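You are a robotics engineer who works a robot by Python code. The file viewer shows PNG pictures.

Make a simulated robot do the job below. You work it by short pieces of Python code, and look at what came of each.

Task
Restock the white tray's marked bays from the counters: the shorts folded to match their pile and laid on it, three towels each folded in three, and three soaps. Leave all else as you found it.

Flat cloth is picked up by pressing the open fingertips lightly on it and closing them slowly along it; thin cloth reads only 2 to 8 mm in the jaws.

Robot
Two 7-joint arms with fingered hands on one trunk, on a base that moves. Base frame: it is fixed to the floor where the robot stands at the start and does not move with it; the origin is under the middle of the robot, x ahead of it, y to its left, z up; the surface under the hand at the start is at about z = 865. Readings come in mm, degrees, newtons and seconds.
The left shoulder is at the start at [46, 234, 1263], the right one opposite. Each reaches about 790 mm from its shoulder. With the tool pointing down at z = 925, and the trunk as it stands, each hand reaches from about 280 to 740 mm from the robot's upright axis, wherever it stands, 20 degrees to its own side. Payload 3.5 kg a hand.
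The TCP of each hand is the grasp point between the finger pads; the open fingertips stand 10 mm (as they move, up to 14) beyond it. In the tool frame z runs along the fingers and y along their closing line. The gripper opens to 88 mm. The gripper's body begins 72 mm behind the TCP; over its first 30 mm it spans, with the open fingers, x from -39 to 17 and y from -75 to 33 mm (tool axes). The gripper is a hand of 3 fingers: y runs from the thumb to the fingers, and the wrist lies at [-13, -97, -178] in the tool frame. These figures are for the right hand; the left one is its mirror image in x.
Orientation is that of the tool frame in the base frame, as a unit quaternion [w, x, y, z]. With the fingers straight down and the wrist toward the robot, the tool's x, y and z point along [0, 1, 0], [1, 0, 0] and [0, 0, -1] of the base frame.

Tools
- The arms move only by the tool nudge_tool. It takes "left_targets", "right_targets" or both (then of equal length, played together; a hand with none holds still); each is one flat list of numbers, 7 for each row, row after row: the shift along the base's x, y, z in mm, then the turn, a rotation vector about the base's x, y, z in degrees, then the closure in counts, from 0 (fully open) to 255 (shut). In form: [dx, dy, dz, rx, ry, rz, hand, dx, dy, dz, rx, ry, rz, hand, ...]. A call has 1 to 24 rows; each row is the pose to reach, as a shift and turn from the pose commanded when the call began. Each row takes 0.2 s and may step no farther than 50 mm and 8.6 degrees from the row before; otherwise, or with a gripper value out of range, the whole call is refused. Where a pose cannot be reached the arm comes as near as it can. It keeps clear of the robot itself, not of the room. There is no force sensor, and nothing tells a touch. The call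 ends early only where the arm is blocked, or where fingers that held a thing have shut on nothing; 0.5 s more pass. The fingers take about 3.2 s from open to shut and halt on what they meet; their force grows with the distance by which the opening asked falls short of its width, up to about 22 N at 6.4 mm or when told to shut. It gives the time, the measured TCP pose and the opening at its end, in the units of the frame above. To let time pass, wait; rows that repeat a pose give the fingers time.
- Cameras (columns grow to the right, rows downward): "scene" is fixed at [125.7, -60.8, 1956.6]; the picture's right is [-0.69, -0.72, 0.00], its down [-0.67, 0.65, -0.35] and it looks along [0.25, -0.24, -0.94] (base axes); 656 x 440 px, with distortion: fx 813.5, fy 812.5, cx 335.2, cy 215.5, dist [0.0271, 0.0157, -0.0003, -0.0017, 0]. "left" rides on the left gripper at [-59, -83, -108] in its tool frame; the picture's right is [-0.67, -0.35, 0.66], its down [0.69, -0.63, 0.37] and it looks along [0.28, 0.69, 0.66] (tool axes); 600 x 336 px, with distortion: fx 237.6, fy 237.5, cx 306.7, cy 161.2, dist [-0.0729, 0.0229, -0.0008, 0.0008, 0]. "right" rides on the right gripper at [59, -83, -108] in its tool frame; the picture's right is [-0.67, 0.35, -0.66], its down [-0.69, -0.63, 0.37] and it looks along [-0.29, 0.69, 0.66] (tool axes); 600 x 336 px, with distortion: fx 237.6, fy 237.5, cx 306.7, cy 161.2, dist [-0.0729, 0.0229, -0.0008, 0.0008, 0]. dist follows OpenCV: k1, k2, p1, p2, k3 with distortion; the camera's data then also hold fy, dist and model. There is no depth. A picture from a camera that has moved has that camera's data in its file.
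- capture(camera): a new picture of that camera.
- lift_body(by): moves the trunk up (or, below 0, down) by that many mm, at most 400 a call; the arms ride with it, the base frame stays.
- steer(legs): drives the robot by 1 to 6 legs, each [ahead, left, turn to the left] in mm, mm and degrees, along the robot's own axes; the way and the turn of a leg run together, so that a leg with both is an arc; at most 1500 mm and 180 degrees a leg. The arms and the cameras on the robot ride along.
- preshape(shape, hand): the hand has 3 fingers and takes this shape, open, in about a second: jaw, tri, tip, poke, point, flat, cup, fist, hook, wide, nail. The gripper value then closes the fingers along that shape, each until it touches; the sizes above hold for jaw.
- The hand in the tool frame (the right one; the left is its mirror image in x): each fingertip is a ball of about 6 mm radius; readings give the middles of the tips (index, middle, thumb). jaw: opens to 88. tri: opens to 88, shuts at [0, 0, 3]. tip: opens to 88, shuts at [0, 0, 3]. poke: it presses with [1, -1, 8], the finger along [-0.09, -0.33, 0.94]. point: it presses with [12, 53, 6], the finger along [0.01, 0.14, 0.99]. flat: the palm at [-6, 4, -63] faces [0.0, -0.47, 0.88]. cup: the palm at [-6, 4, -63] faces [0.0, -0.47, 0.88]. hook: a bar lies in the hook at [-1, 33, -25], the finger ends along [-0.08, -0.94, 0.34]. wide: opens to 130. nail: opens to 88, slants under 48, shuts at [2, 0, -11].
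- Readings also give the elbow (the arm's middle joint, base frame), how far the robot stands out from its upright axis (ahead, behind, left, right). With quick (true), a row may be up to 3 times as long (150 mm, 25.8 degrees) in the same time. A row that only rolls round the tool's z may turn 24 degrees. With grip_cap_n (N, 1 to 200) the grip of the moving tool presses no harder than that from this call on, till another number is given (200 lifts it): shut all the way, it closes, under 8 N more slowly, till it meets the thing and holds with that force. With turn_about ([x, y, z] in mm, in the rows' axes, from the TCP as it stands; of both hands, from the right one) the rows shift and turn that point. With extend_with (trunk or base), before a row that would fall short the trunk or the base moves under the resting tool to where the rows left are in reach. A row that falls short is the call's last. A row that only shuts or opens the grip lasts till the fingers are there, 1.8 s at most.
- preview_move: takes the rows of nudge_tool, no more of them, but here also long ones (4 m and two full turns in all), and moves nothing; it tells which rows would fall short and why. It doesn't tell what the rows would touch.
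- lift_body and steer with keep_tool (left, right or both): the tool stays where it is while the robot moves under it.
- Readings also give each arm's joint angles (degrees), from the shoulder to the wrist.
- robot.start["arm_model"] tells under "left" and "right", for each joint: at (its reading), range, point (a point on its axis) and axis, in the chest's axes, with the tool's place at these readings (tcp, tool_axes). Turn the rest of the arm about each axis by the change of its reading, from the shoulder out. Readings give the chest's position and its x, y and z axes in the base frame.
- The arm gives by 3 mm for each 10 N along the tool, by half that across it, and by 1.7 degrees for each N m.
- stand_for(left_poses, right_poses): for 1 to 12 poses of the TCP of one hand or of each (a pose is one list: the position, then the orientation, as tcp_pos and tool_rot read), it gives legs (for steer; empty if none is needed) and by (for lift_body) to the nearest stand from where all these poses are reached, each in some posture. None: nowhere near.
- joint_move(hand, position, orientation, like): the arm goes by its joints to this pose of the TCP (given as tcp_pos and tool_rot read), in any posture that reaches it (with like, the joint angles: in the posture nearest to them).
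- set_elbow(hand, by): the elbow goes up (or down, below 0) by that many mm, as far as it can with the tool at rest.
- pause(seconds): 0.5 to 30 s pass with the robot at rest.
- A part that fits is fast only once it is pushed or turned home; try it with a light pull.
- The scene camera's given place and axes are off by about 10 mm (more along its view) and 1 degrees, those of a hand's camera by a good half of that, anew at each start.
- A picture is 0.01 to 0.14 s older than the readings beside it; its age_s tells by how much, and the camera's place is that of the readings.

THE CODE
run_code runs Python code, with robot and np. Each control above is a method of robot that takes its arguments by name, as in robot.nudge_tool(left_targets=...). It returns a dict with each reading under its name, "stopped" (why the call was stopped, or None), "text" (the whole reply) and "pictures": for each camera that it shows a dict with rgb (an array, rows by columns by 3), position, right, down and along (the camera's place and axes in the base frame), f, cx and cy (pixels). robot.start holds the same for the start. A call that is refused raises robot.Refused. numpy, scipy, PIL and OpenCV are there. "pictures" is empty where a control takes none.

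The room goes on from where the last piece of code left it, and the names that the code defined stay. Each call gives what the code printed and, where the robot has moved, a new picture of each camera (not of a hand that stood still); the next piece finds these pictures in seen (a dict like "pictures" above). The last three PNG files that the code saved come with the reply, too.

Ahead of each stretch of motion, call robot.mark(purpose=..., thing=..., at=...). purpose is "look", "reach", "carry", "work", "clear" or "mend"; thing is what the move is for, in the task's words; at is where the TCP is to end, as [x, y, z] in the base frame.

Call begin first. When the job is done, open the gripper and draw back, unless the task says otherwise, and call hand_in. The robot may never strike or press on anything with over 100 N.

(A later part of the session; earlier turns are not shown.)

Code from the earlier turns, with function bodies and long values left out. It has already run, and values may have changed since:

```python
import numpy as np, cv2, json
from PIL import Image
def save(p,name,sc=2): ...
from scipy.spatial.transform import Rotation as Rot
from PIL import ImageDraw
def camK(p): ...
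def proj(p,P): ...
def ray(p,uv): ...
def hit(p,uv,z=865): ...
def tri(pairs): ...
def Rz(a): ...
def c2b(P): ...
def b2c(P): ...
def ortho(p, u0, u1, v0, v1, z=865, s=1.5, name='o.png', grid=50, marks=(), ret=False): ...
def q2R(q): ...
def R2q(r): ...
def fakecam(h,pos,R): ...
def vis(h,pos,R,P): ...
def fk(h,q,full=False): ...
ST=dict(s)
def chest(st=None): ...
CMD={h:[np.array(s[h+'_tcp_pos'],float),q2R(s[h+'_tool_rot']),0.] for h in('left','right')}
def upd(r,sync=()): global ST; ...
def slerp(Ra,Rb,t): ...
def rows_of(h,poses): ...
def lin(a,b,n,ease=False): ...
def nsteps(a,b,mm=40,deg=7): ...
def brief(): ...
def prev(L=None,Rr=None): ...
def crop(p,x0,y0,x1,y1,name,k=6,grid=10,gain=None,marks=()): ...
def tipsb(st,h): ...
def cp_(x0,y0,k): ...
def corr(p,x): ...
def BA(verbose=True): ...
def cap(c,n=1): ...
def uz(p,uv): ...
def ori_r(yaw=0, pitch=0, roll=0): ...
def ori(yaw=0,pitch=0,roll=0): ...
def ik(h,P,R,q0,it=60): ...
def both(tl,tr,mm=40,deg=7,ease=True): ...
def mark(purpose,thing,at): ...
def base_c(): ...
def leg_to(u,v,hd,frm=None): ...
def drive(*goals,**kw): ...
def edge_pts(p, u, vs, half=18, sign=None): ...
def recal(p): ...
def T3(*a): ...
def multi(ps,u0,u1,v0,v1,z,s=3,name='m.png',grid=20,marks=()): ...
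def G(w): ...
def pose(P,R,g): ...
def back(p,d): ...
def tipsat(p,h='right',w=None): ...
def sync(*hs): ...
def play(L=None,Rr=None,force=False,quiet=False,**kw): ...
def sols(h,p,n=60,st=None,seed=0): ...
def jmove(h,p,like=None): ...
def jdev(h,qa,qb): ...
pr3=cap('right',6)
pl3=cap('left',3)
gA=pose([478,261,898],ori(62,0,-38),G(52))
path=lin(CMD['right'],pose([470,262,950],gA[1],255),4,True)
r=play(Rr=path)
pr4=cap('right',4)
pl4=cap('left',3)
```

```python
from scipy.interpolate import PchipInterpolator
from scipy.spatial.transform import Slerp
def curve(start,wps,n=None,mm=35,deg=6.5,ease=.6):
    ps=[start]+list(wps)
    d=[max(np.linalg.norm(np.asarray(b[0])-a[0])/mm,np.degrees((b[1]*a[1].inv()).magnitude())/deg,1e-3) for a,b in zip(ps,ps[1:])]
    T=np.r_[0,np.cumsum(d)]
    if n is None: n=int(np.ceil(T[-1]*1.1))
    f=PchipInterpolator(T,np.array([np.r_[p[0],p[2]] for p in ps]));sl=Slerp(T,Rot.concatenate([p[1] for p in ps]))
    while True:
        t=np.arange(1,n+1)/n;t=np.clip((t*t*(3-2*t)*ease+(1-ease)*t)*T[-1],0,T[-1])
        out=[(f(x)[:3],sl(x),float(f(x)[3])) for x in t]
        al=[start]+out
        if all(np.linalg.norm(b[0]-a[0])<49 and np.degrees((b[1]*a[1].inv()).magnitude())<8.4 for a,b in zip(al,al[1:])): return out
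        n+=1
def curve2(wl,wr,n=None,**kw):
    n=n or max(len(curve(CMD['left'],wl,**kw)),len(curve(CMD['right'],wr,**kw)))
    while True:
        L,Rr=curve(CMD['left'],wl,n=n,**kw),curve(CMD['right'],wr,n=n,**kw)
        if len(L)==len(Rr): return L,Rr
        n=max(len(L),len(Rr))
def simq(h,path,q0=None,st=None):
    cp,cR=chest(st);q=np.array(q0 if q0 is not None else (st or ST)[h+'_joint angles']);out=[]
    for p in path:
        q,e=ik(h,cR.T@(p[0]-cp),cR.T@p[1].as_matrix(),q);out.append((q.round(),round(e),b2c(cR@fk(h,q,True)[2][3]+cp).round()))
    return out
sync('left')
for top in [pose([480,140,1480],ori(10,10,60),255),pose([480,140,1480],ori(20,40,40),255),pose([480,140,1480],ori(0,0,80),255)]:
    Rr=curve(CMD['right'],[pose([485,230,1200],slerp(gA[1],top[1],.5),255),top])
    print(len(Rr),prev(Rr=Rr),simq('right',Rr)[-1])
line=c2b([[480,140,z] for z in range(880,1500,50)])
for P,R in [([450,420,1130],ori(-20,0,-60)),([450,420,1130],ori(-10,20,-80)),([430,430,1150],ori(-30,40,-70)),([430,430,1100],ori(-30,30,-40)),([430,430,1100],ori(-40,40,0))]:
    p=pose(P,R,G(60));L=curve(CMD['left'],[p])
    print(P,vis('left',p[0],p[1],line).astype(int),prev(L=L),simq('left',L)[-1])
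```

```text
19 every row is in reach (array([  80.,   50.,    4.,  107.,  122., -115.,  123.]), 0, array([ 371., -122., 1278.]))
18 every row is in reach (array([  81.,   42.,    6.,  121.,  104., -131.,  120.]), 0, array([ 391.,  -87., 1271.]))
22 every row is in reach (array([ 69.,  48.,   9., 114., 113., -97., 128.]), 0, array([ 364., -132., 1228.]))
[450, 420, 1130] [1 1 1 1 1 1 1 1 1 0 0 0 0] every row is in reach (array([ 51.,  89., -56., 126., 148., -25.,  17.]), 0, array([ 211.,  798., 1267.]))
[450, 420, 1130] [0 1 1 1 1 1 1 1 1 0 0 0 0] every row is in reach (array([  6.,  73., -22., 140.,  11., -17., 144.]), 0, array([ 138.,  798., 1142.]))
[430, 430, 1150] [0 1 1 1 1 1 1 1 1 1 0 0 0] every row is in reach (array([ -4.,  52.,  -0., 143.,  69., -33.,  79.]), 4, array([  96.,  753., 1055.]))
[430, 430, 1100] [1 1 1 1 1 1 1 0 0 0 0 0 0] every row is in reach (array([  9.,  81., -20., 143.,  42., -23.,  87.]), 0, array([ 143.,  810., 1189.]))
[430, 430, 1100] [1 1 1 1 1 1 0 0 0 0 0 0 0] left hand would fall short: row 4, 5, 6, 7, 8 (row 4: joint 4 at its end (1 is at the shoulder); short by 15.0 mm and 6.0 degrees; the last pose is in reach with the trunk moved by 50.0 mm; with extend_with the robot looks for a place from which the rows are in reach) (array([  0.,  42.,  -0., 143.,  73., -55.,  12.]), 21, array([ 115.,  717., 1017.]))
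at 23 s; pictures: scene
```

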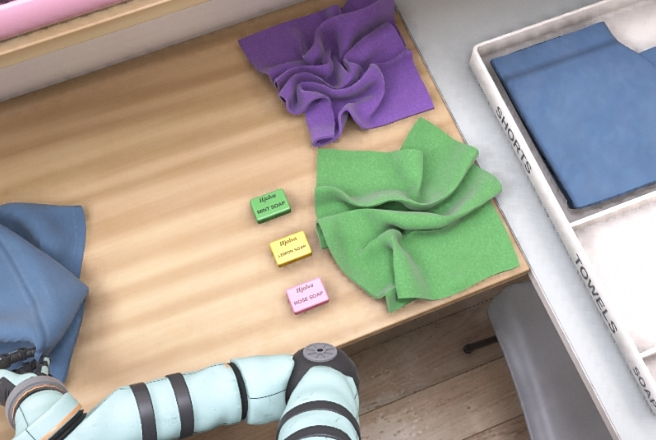

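```python
top=pose([480,150,1510],ori(10,10,55),255)
L,Rr=curve2([pose([450,470,1130],ori(-20,10,-55),G(60))],[pose([485,240,1200],slerp(gA[1],top[1],.5),255),top],n=24)
mark('carry','shorts',top[0])
r=play(L,Rr)
upd(robot.pause(seconds=1.0))
pl5=cap('left',4);pr5=cap('right',6);ps5=cap('scene',3)
save(pl5,'a.png',2.5);save(pr5,'b.png',2.5);save(ps5,'c.png',2)
```

```text
t=28.9 left c=[ 450.1  468.7 1130.4] err=[ 0.1 -1.3  0.4] 0.4deg w=61.0 q=[43, 102, -54, 131, 165, -16, -9]
   right c=[ 480.   149.8 1509.5] err=[ 0.  -0.2 -0.5] 0.2deg w=0.0 q=[90, 51, -2, 99, 125, -120, 123]
at 30 s; pictures: scene, right, left, a.png, b.png, c.png
```

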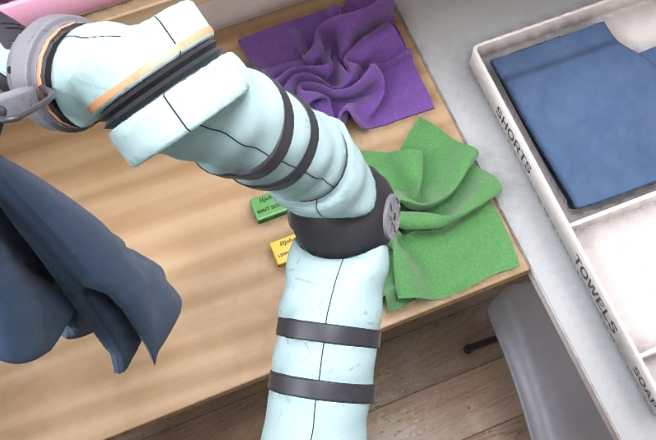

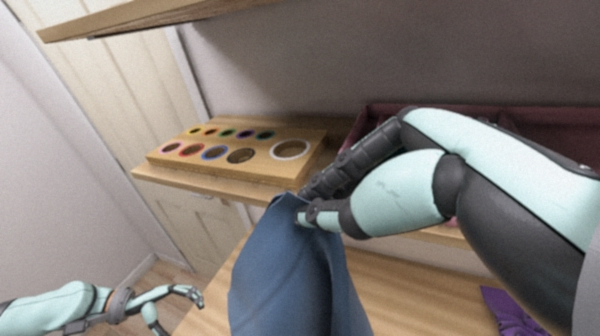

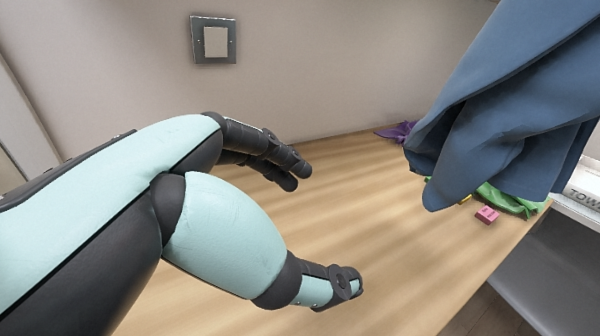

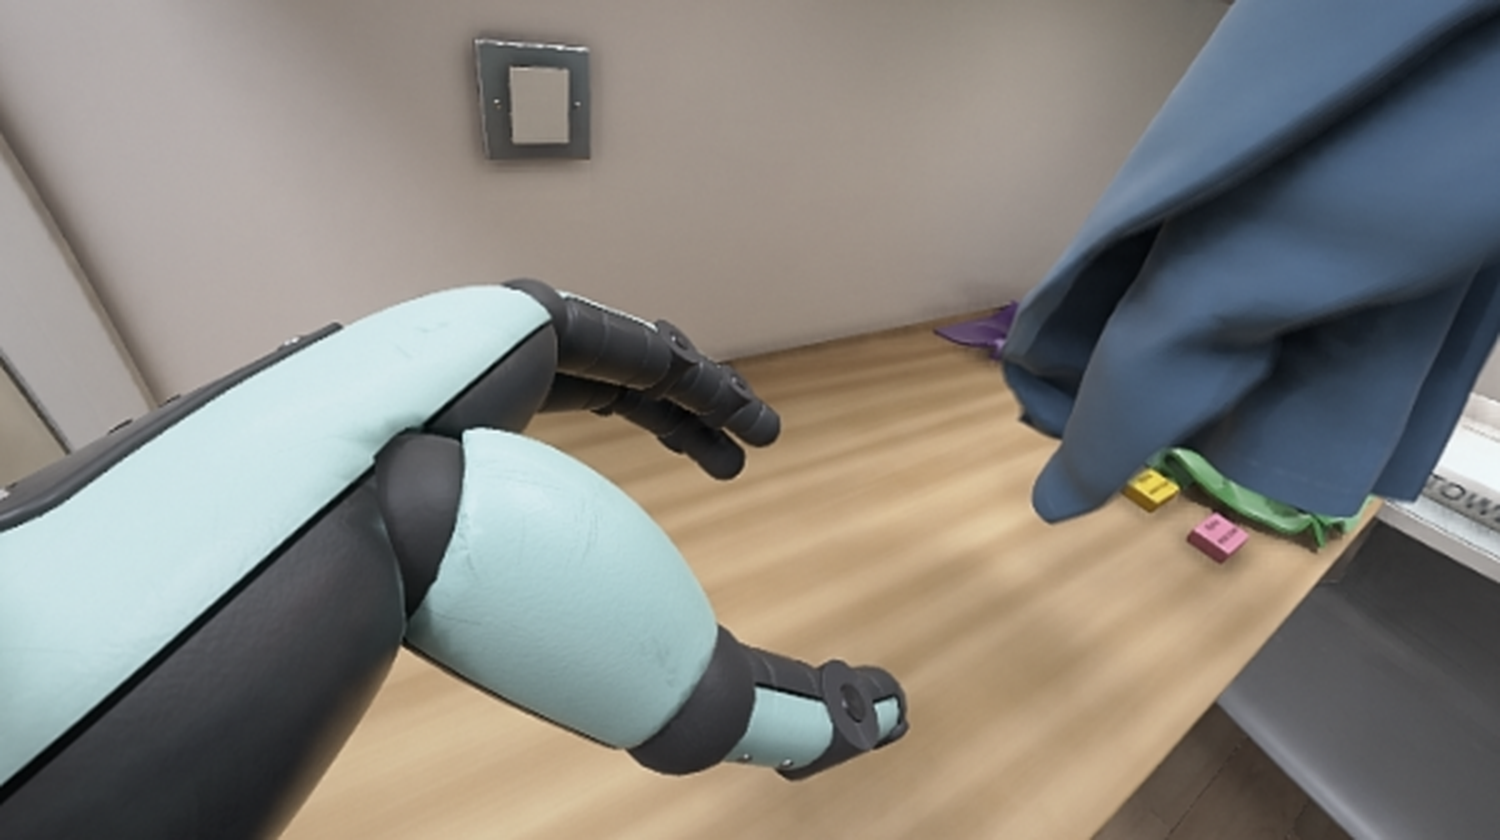

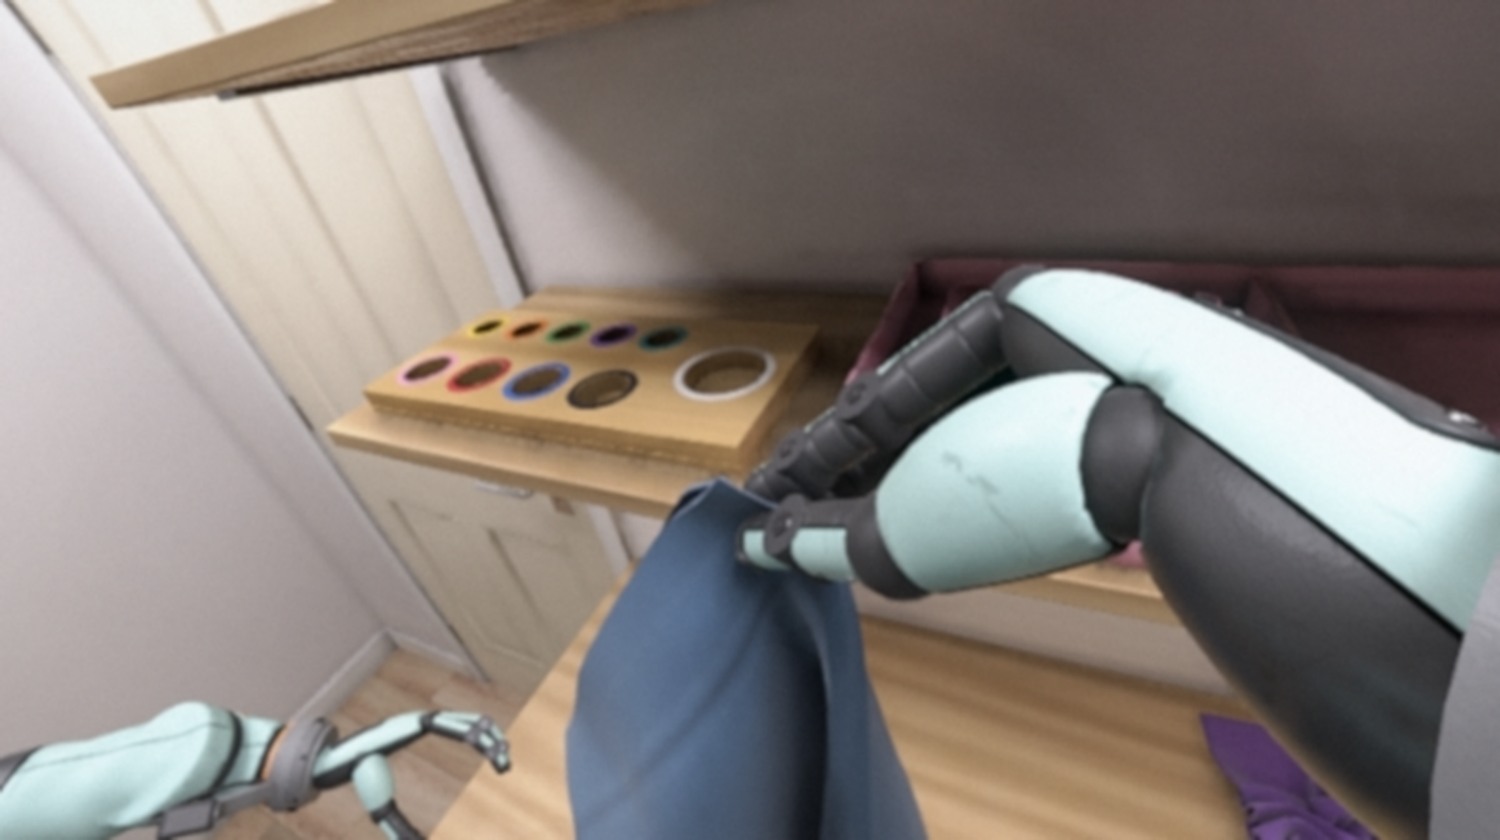

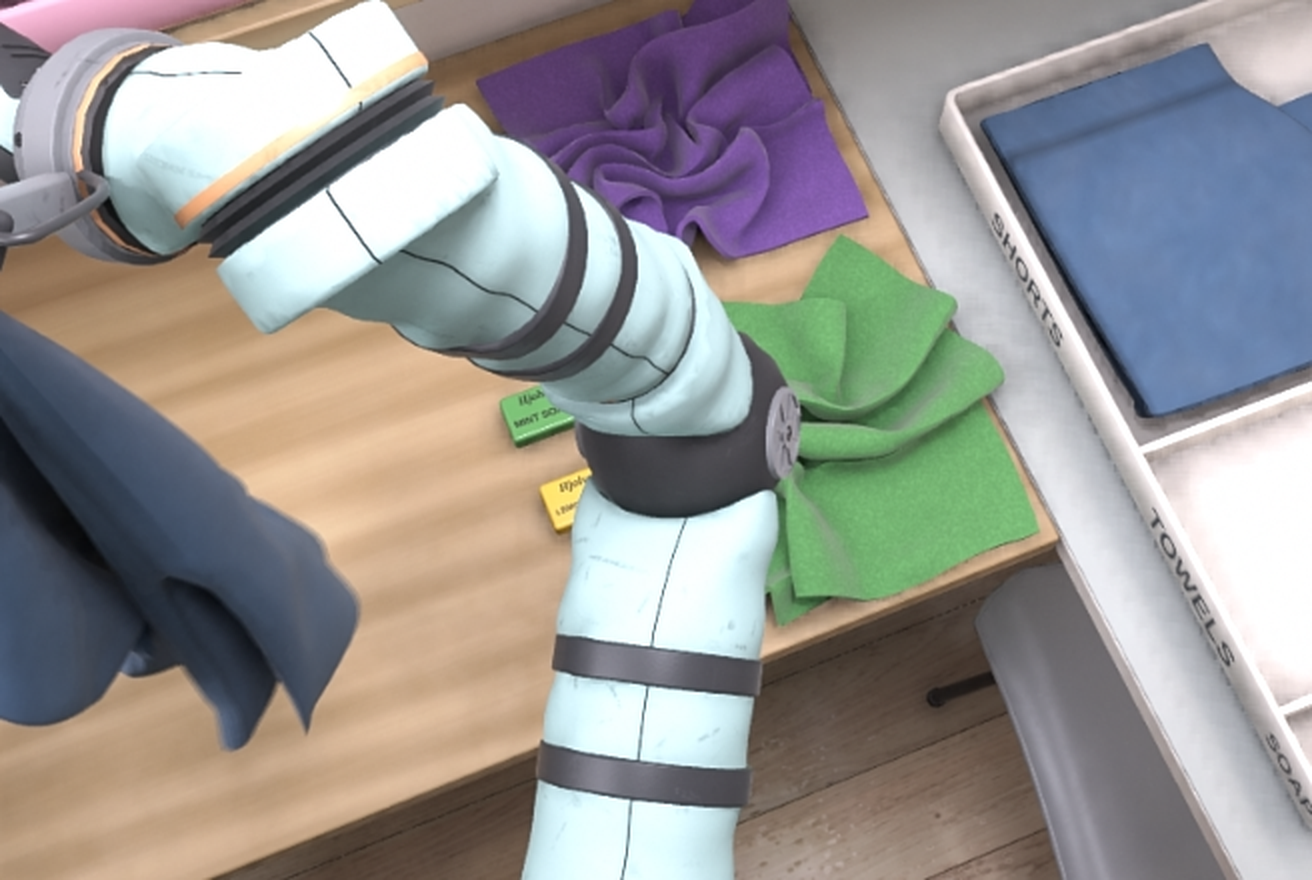

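```python
def enh(p,x0,y0,x1,y1,name,k=6,grid=10,lo=None,hi=None,marks=()):
    a=p['rgb'].astype(float);sub=a[y0:y1,x0:x1]
    m=(sub[...,2]>sub[...,0]+12)
    g=sub.mean(2)[m] if m.sum()>50 else sub.mean(2).ravel()
    lo=np.percentile(g,1) if lo is None else lo;hi=np.percentile(g,99.5) if hi is None else hi
    q=dict(p);q['rgb']=np.clip((a-lo*.7)/(hi*1.25-lo*.7),0,1)**.8*255
    crop(q,x0,y0,x1,y1,name,k=k,grid=grid,marks=marks)
pl5=cap('left',10)
enh(pl5,390,0,600,225,'a.png',k=6)
enh(ps5,0,140,195,390,'b.png',k=5)
enh(pr5,210,170,400,336,'c.png',k=6)
```

```text
at 34 s; pictures: a.png, b.png, c.png
```

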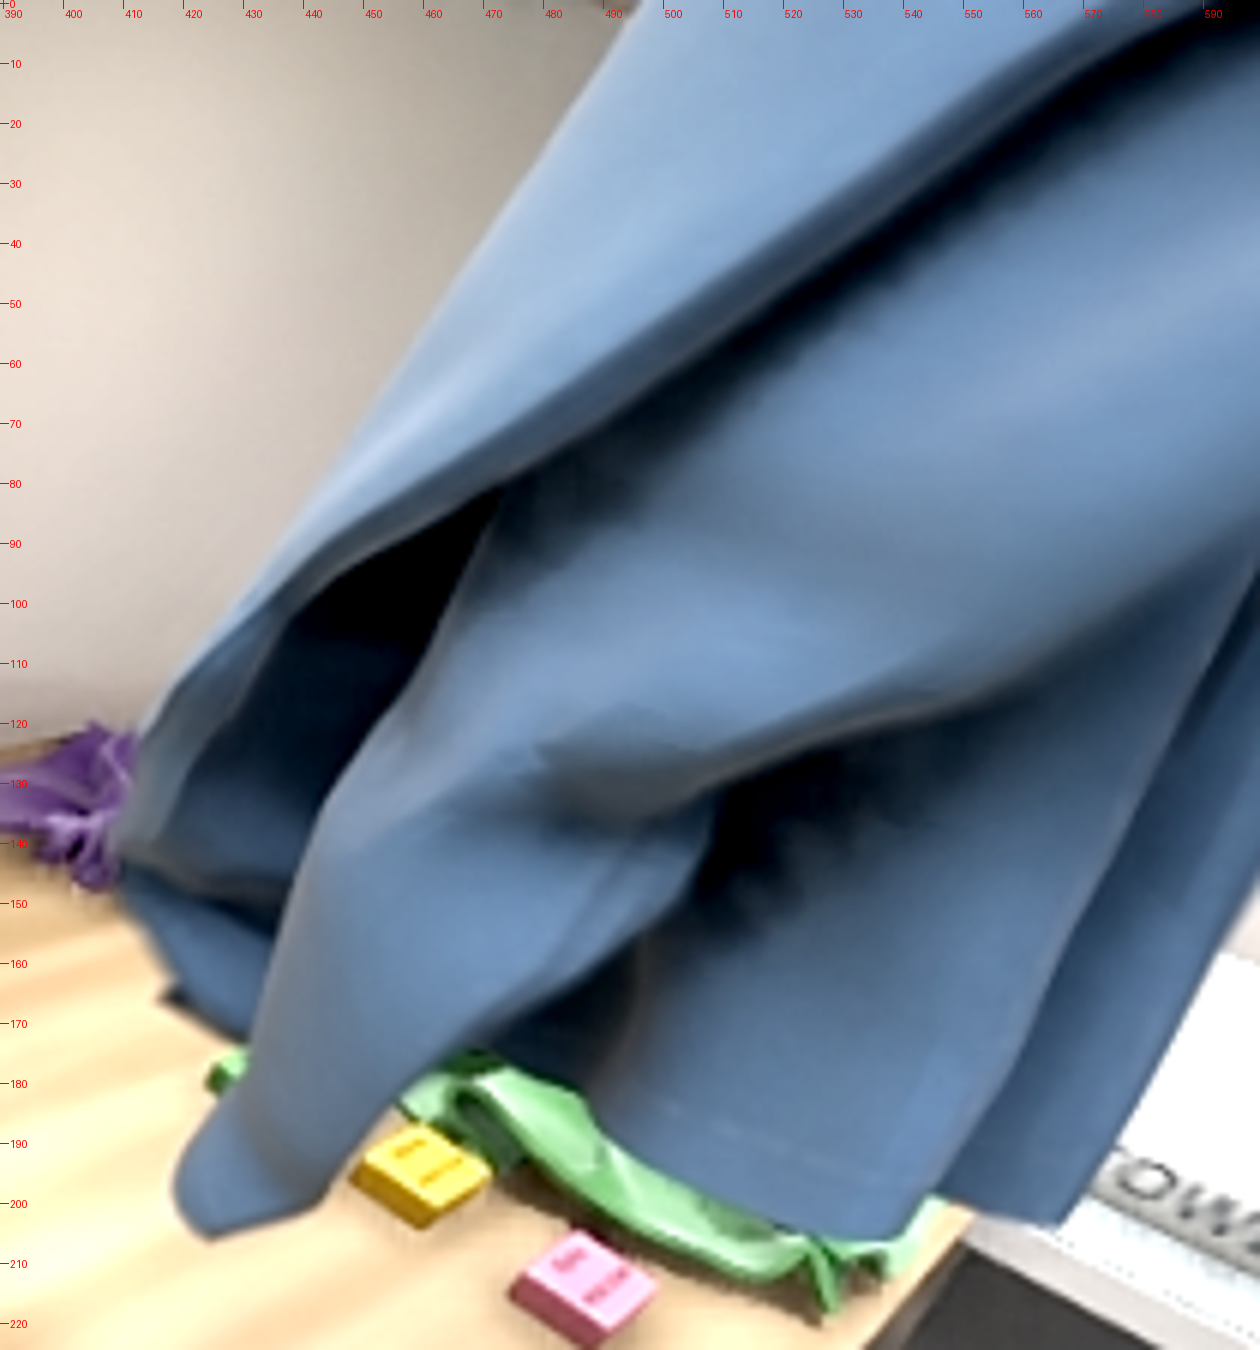

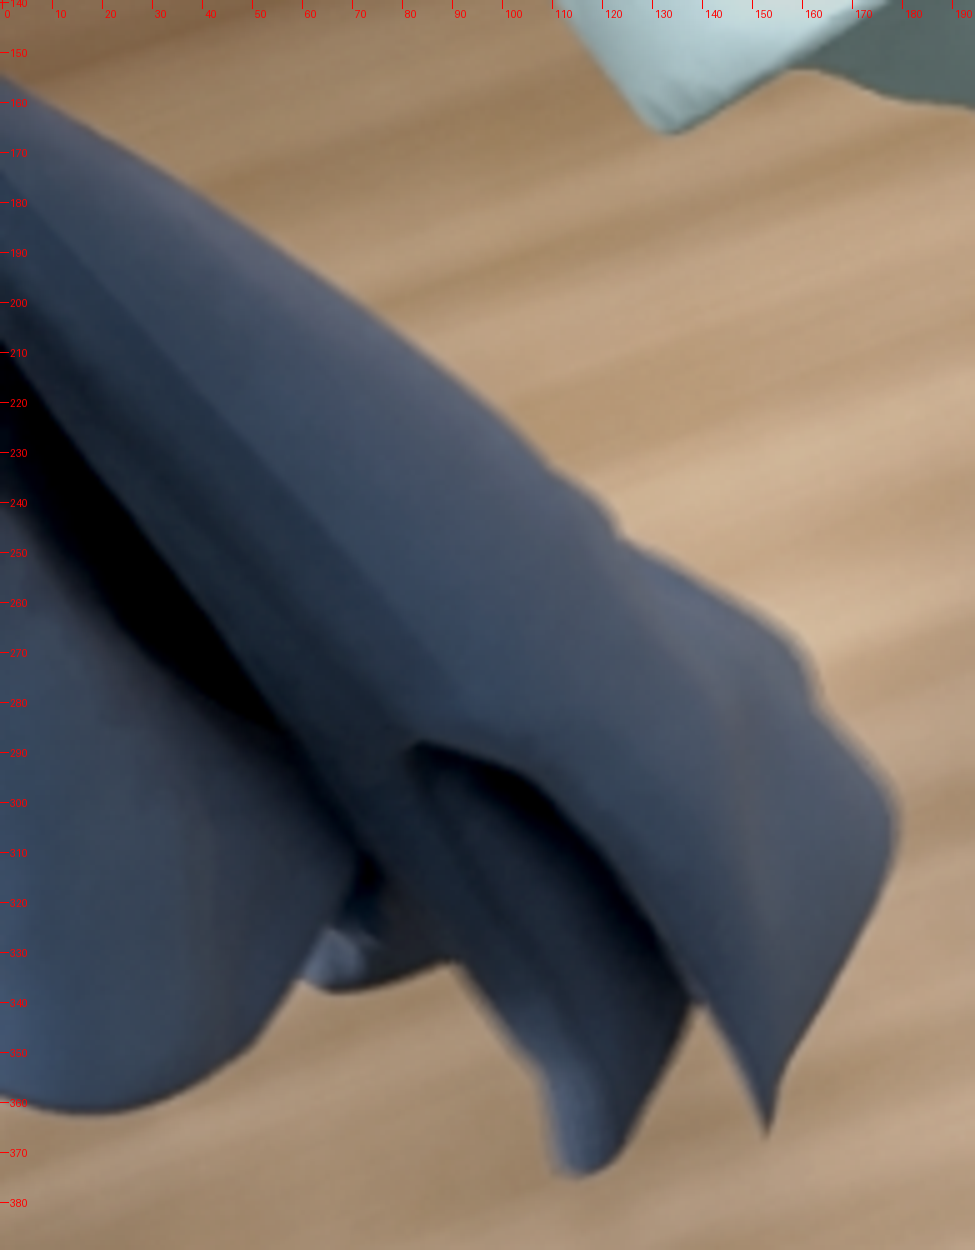

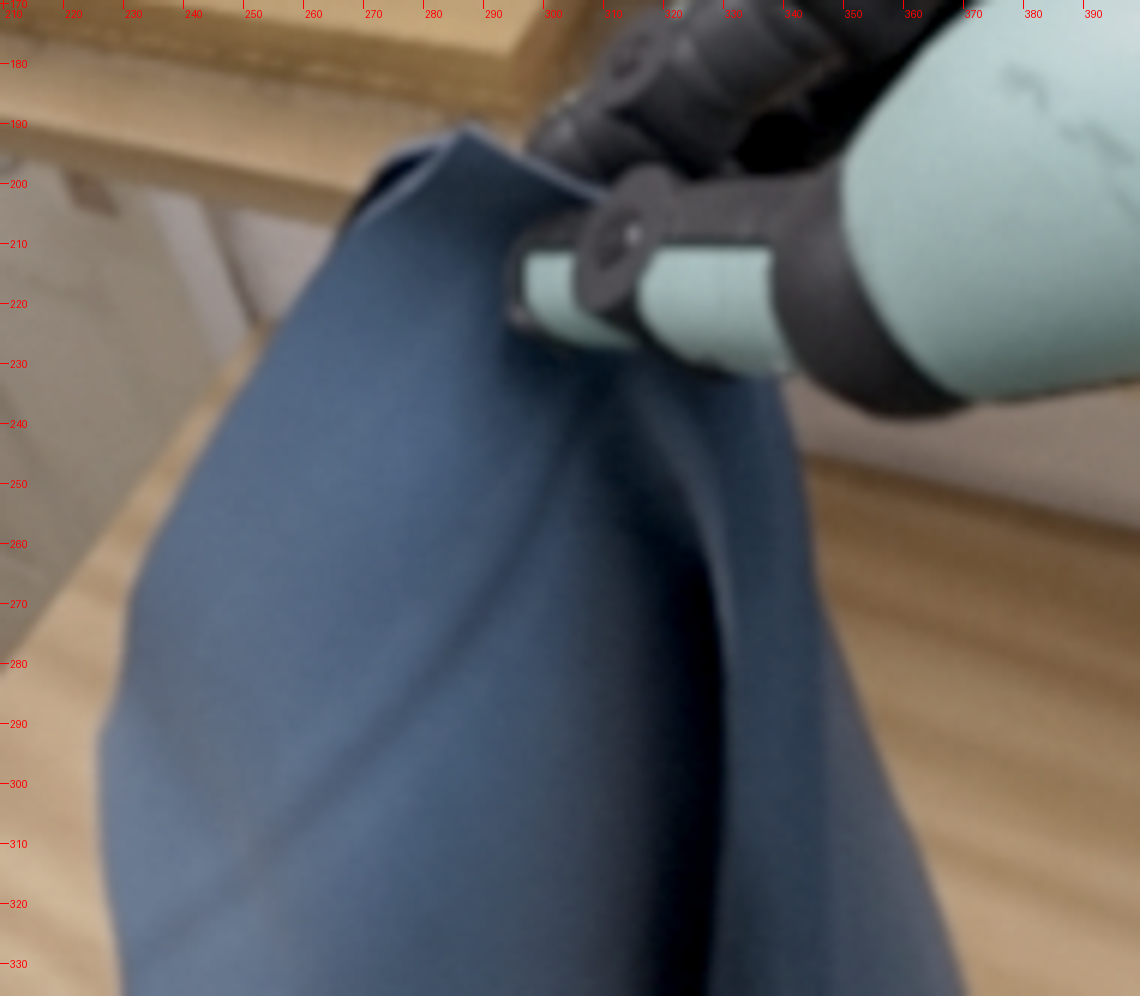

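```python
def upright(p,target,name='u.png',w=500,h=700,s=2,gain=True,grid=50,marks=()):
    c=b2c(p['position']);t=np.array(target,float);n=t-c;n[2]=0;n/=np.linalg.norm(n);rt=np.array([n[1],-n[0],0])
    X,Z=np.meshgrid((np.arange(int(w*s))+.5)/s-w/2,h/2-(np.arange(int(h*s))+.5)/s)
    P=t+X[...,None]*rt+Z[...,None]*np.array([0,0,1.])
    uv=proj(p,c2b(P)).astype(np.float32);a=cv2.remap(p['rgb'],uv[...,0],uv[...,1],cv2.INTER_CUBIC).astype(float)
    if gain: a=np.clip((a-20)/150,0,1)**.8*255
    im=Image.fromarray(a.astype(np.uint8));d=ImageDraw.Draw(im,'RGBA')
    for z in np.arange(np.ceil((t[2]-h/2)/grid)*grid,t[2]+h/2,grid):
        y=(t[2]+h/2-z)*s;d.line([(0,y),(w*s,y)],fill=(255,255,255,40));d.text((2,y-11),'%d'%z,fill=(255,0,0,255))
    for x in np.arange(-(w//2//grid)*grid,w/2,grid):
        X=(x+w/2)*s;d.line([(X,0),(X,h*s)],fill=(255,255,255,40));d.text((X+2,2),'%d'%x,fill=(255,0,0,255))
    im.save(name);return c,rt
pl5=cap('left',6);ps5=cap('scene',3);pr5=cap('right',4)
print(upright(pl5,[480,170,1200],'a.png'))
upright(ps5,[480,150,1200],'b.png',s=1.5)
upright(pr5,[480,150,1350],'c.png',w=400,h=400)
print(T3((pl5,(563,203)),(ps5,(153,367))),T3((pl5,(538,205)),(ps5,(113,374))),T3((pl5,(423,206)),(ps5,(66,338))))
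```

```text
(array([ 386.6,  532. , 1224.9]), array([-1. , -0.2,  0. ]))
(array([ 372.9,  113.2, 1068.6]), array([4.9, 4.9])) (array([ 386.3,  155.8, 1066.5]), array([1.1, 1.1])) (array([479.1, 210.8, 994.1]), array([8.4, 8.4]))
at 36 s; pictures: a.png, b.png, c.png
```

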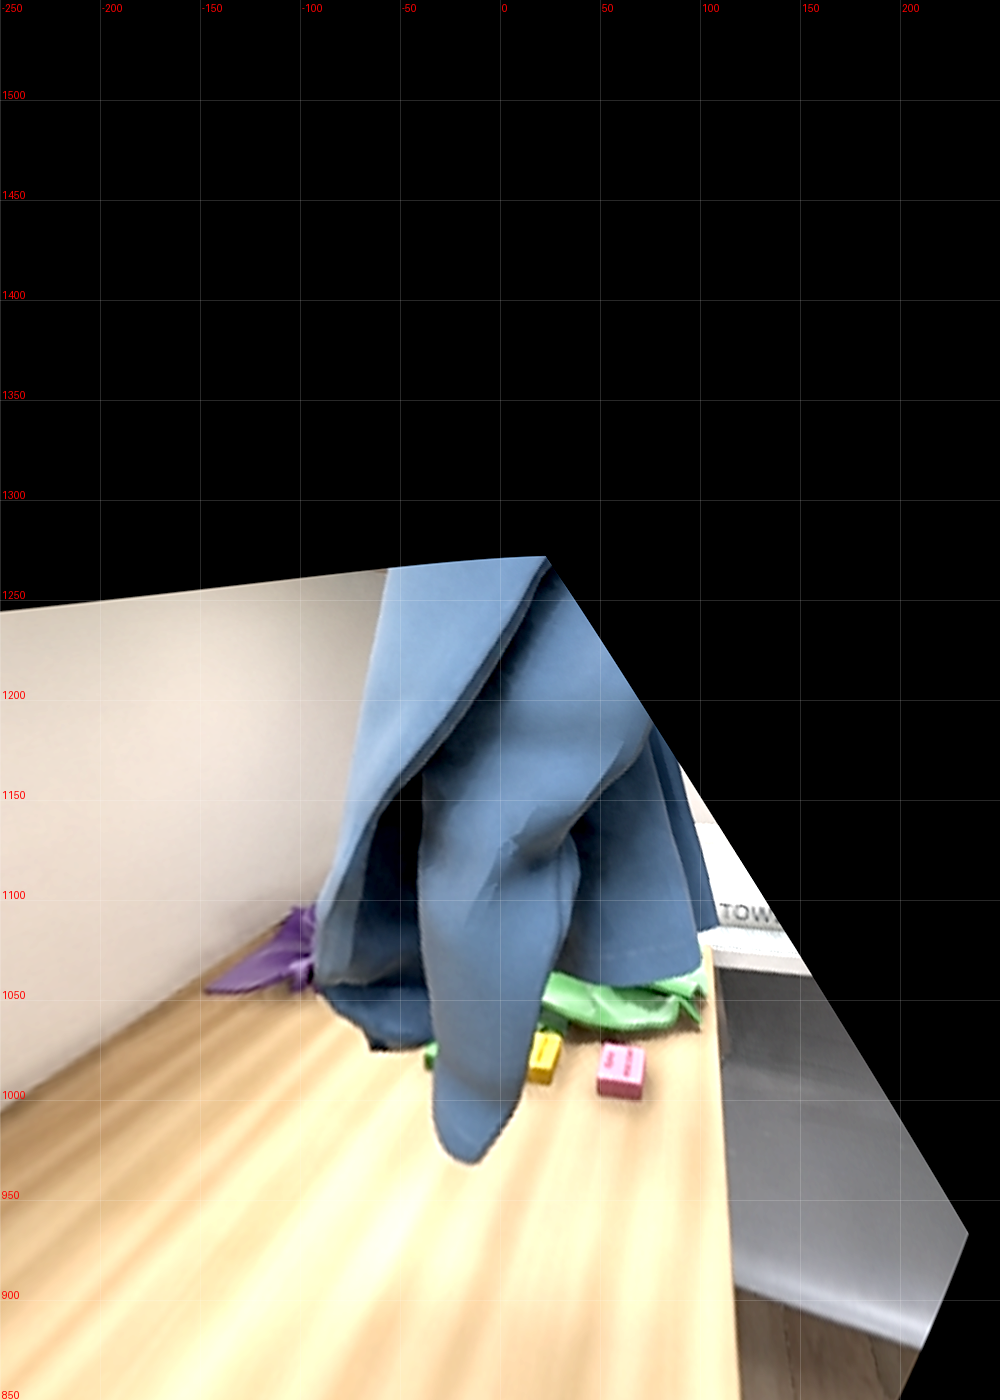

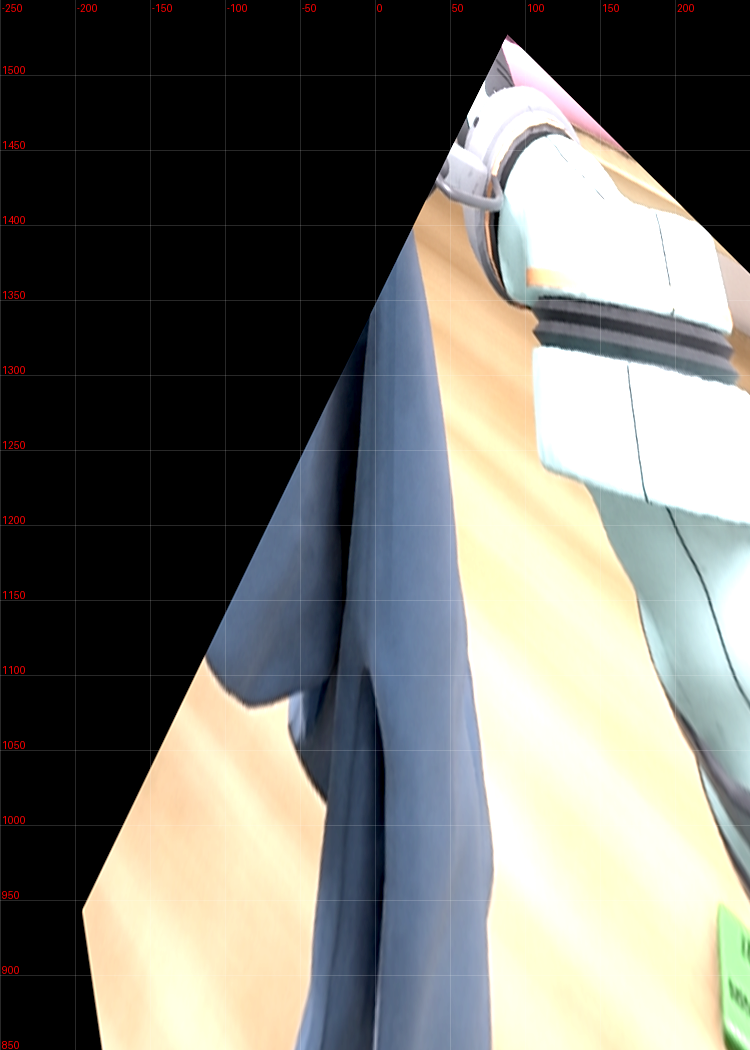

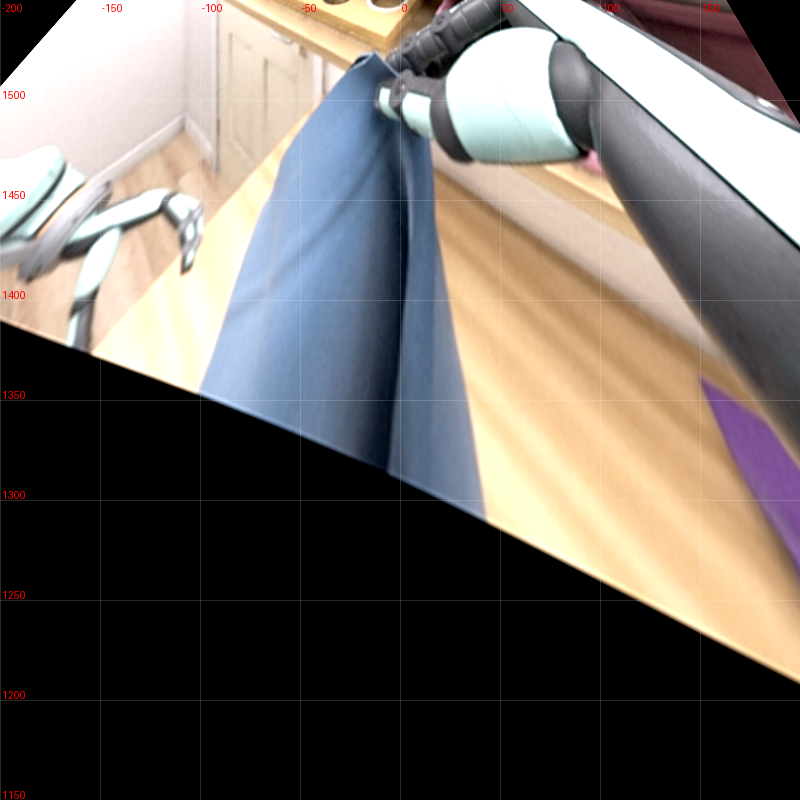

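```python
cone=c2b([[480+r_*np.cos(a)*(1520-z)/500,160+r_*np.sin(a)*(1520-z)/500,z] for z in range(1000,1521,40) for a in np.arange(0,6.28,1.05) for r_ in(110,)])
rng=np.random.default_rng(1);res=[]
for i in range(6000):
    P=[rng.uniform(400,520),rng.uniform(380,520),rng.uniform(1150,1400)];e=[rng.uniform(-70,0),rng.uniform(-10,50),rng.uniform(-100,-10)]
    p=pose(P,ori(*e),G(60));v=vis('left',p[0],p[1],cone).mean()
    res.append((v-nsteps(CMD['left'],p)*.02,v,P,e))
res.sort(key=lambda t:-t[0])
for t in res[:10]:
    p=pose(t[2],ori(*t[3]),G(60));L=curve(CMD['left'],[p]);print(round(t[1],2),np.round(t[2]),np.round(t[3]),prev(L=L)[:110],simq('left',L)[-1])
```

```text
1.0 [ 425.  509. 1190.] [-42.  34. -82.] every row is in reach (array([-10.,  75.,  11., 125., 163., -39.,  18.]), 0, array([  89.,  807., 1166.]))
1.0 [ 464.  508. 1251.] [-35.  21. -72.] every row is in reach (array([ 13.,  84.,   2., 115., 163., -50.,  28.]), 0, array([ 153.,  811., 1218.]))
1.0 [ 415.  511. 1194.] [-26.  12. -80.] every row is in reach (array([ -7.,  76.,  12., 122., 163., -50.,  26.]), 0, array([  99.,  808., 1170.]))
1.0 [ 439.  481. 1187.] [-41.  33. -80.] every row is in reach (array([ -1.,  79.,  -0., 126., 163., -31.,  12.]), 0, array([ 117.,  810., 1181.]))
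1.0 [ 472.  508. 1254.] [-45.  33. -67.] every row is in reach (array([ 13.,  85.,   2., 115., 163., -45.,  20.]), 0, array([ 152.,  811., 1219.]))
0.99 [ 421.  495. 1225.] [-26.  11. -81.] every row is in reach (array([ -2.,  80.,  11., 124., 163., -46.,  30.]), 0, array([ 115.,  812., 1189.]))
0.99 [ 407.  514. 1212.] [-51.  34. -78.] every row is in reach (array([ -4.,  71.,  15., 121., 163., -57.,  28.]), 0, array([ 104.,  802., 1149.]))
0.99 [ 458.  514. 1261.] [-48.  30. -71.] every row is in reach (array([ 16.,  78.,   5., 112., 163., -60.,  32.]), 0, array([ 165.,  805., 1188.]))
0.99 [ 415.  490. 1248.] [-46.  37. -67.] every row is in reach (array([-12.,  86.,  22., 129., 163., -34.,  15.]), 0, array([  96.,  816., 1227.]))
0.99 [ 438.  501. 1239.] [-61.  46. -73.] every row is in reach (array([  5.,  75.,   8., 119., 163., -50.,  23.]), 0, array([ 136.,  806., 1168.]))
at 36 s; pictures: scene
```

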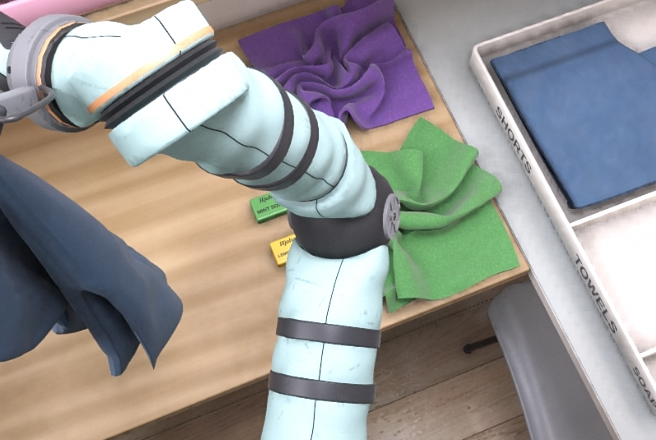

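```python
p=pose([464,490,1250],ori(-35,21,-72),G(60))
mark('reach','shorts',p[0])
r=play(L=curve(CMD['left'],[p]))
pl6=cap('left',5);ps6=cap('scene',2)
print(upright(pl6,[480,170,1250],'a.png',h=650,w=400,s=2.2))
save(pl6,'b.png',2.5)
```

```text
t=38.2 left c=[ 464.3  488.5 1250.8] err=[ 0.3 -1.5  0.8] 0.2deg w=61.0 q=[16, 87, -3, 118, 165, -44, 24]
   right c=[ 480.5  150.3 1509.7] err=[ 0.5  0.3 -0.3] 0.2deg w=0.0 q=[90, 51, -2, 99, 125, -120, 123]
(array([ 412.8,  582.9, 1324.4]), array([-1. , -0.2,  0. ]))
at 38 s; pictures: scene, left, a.png, b.png
```

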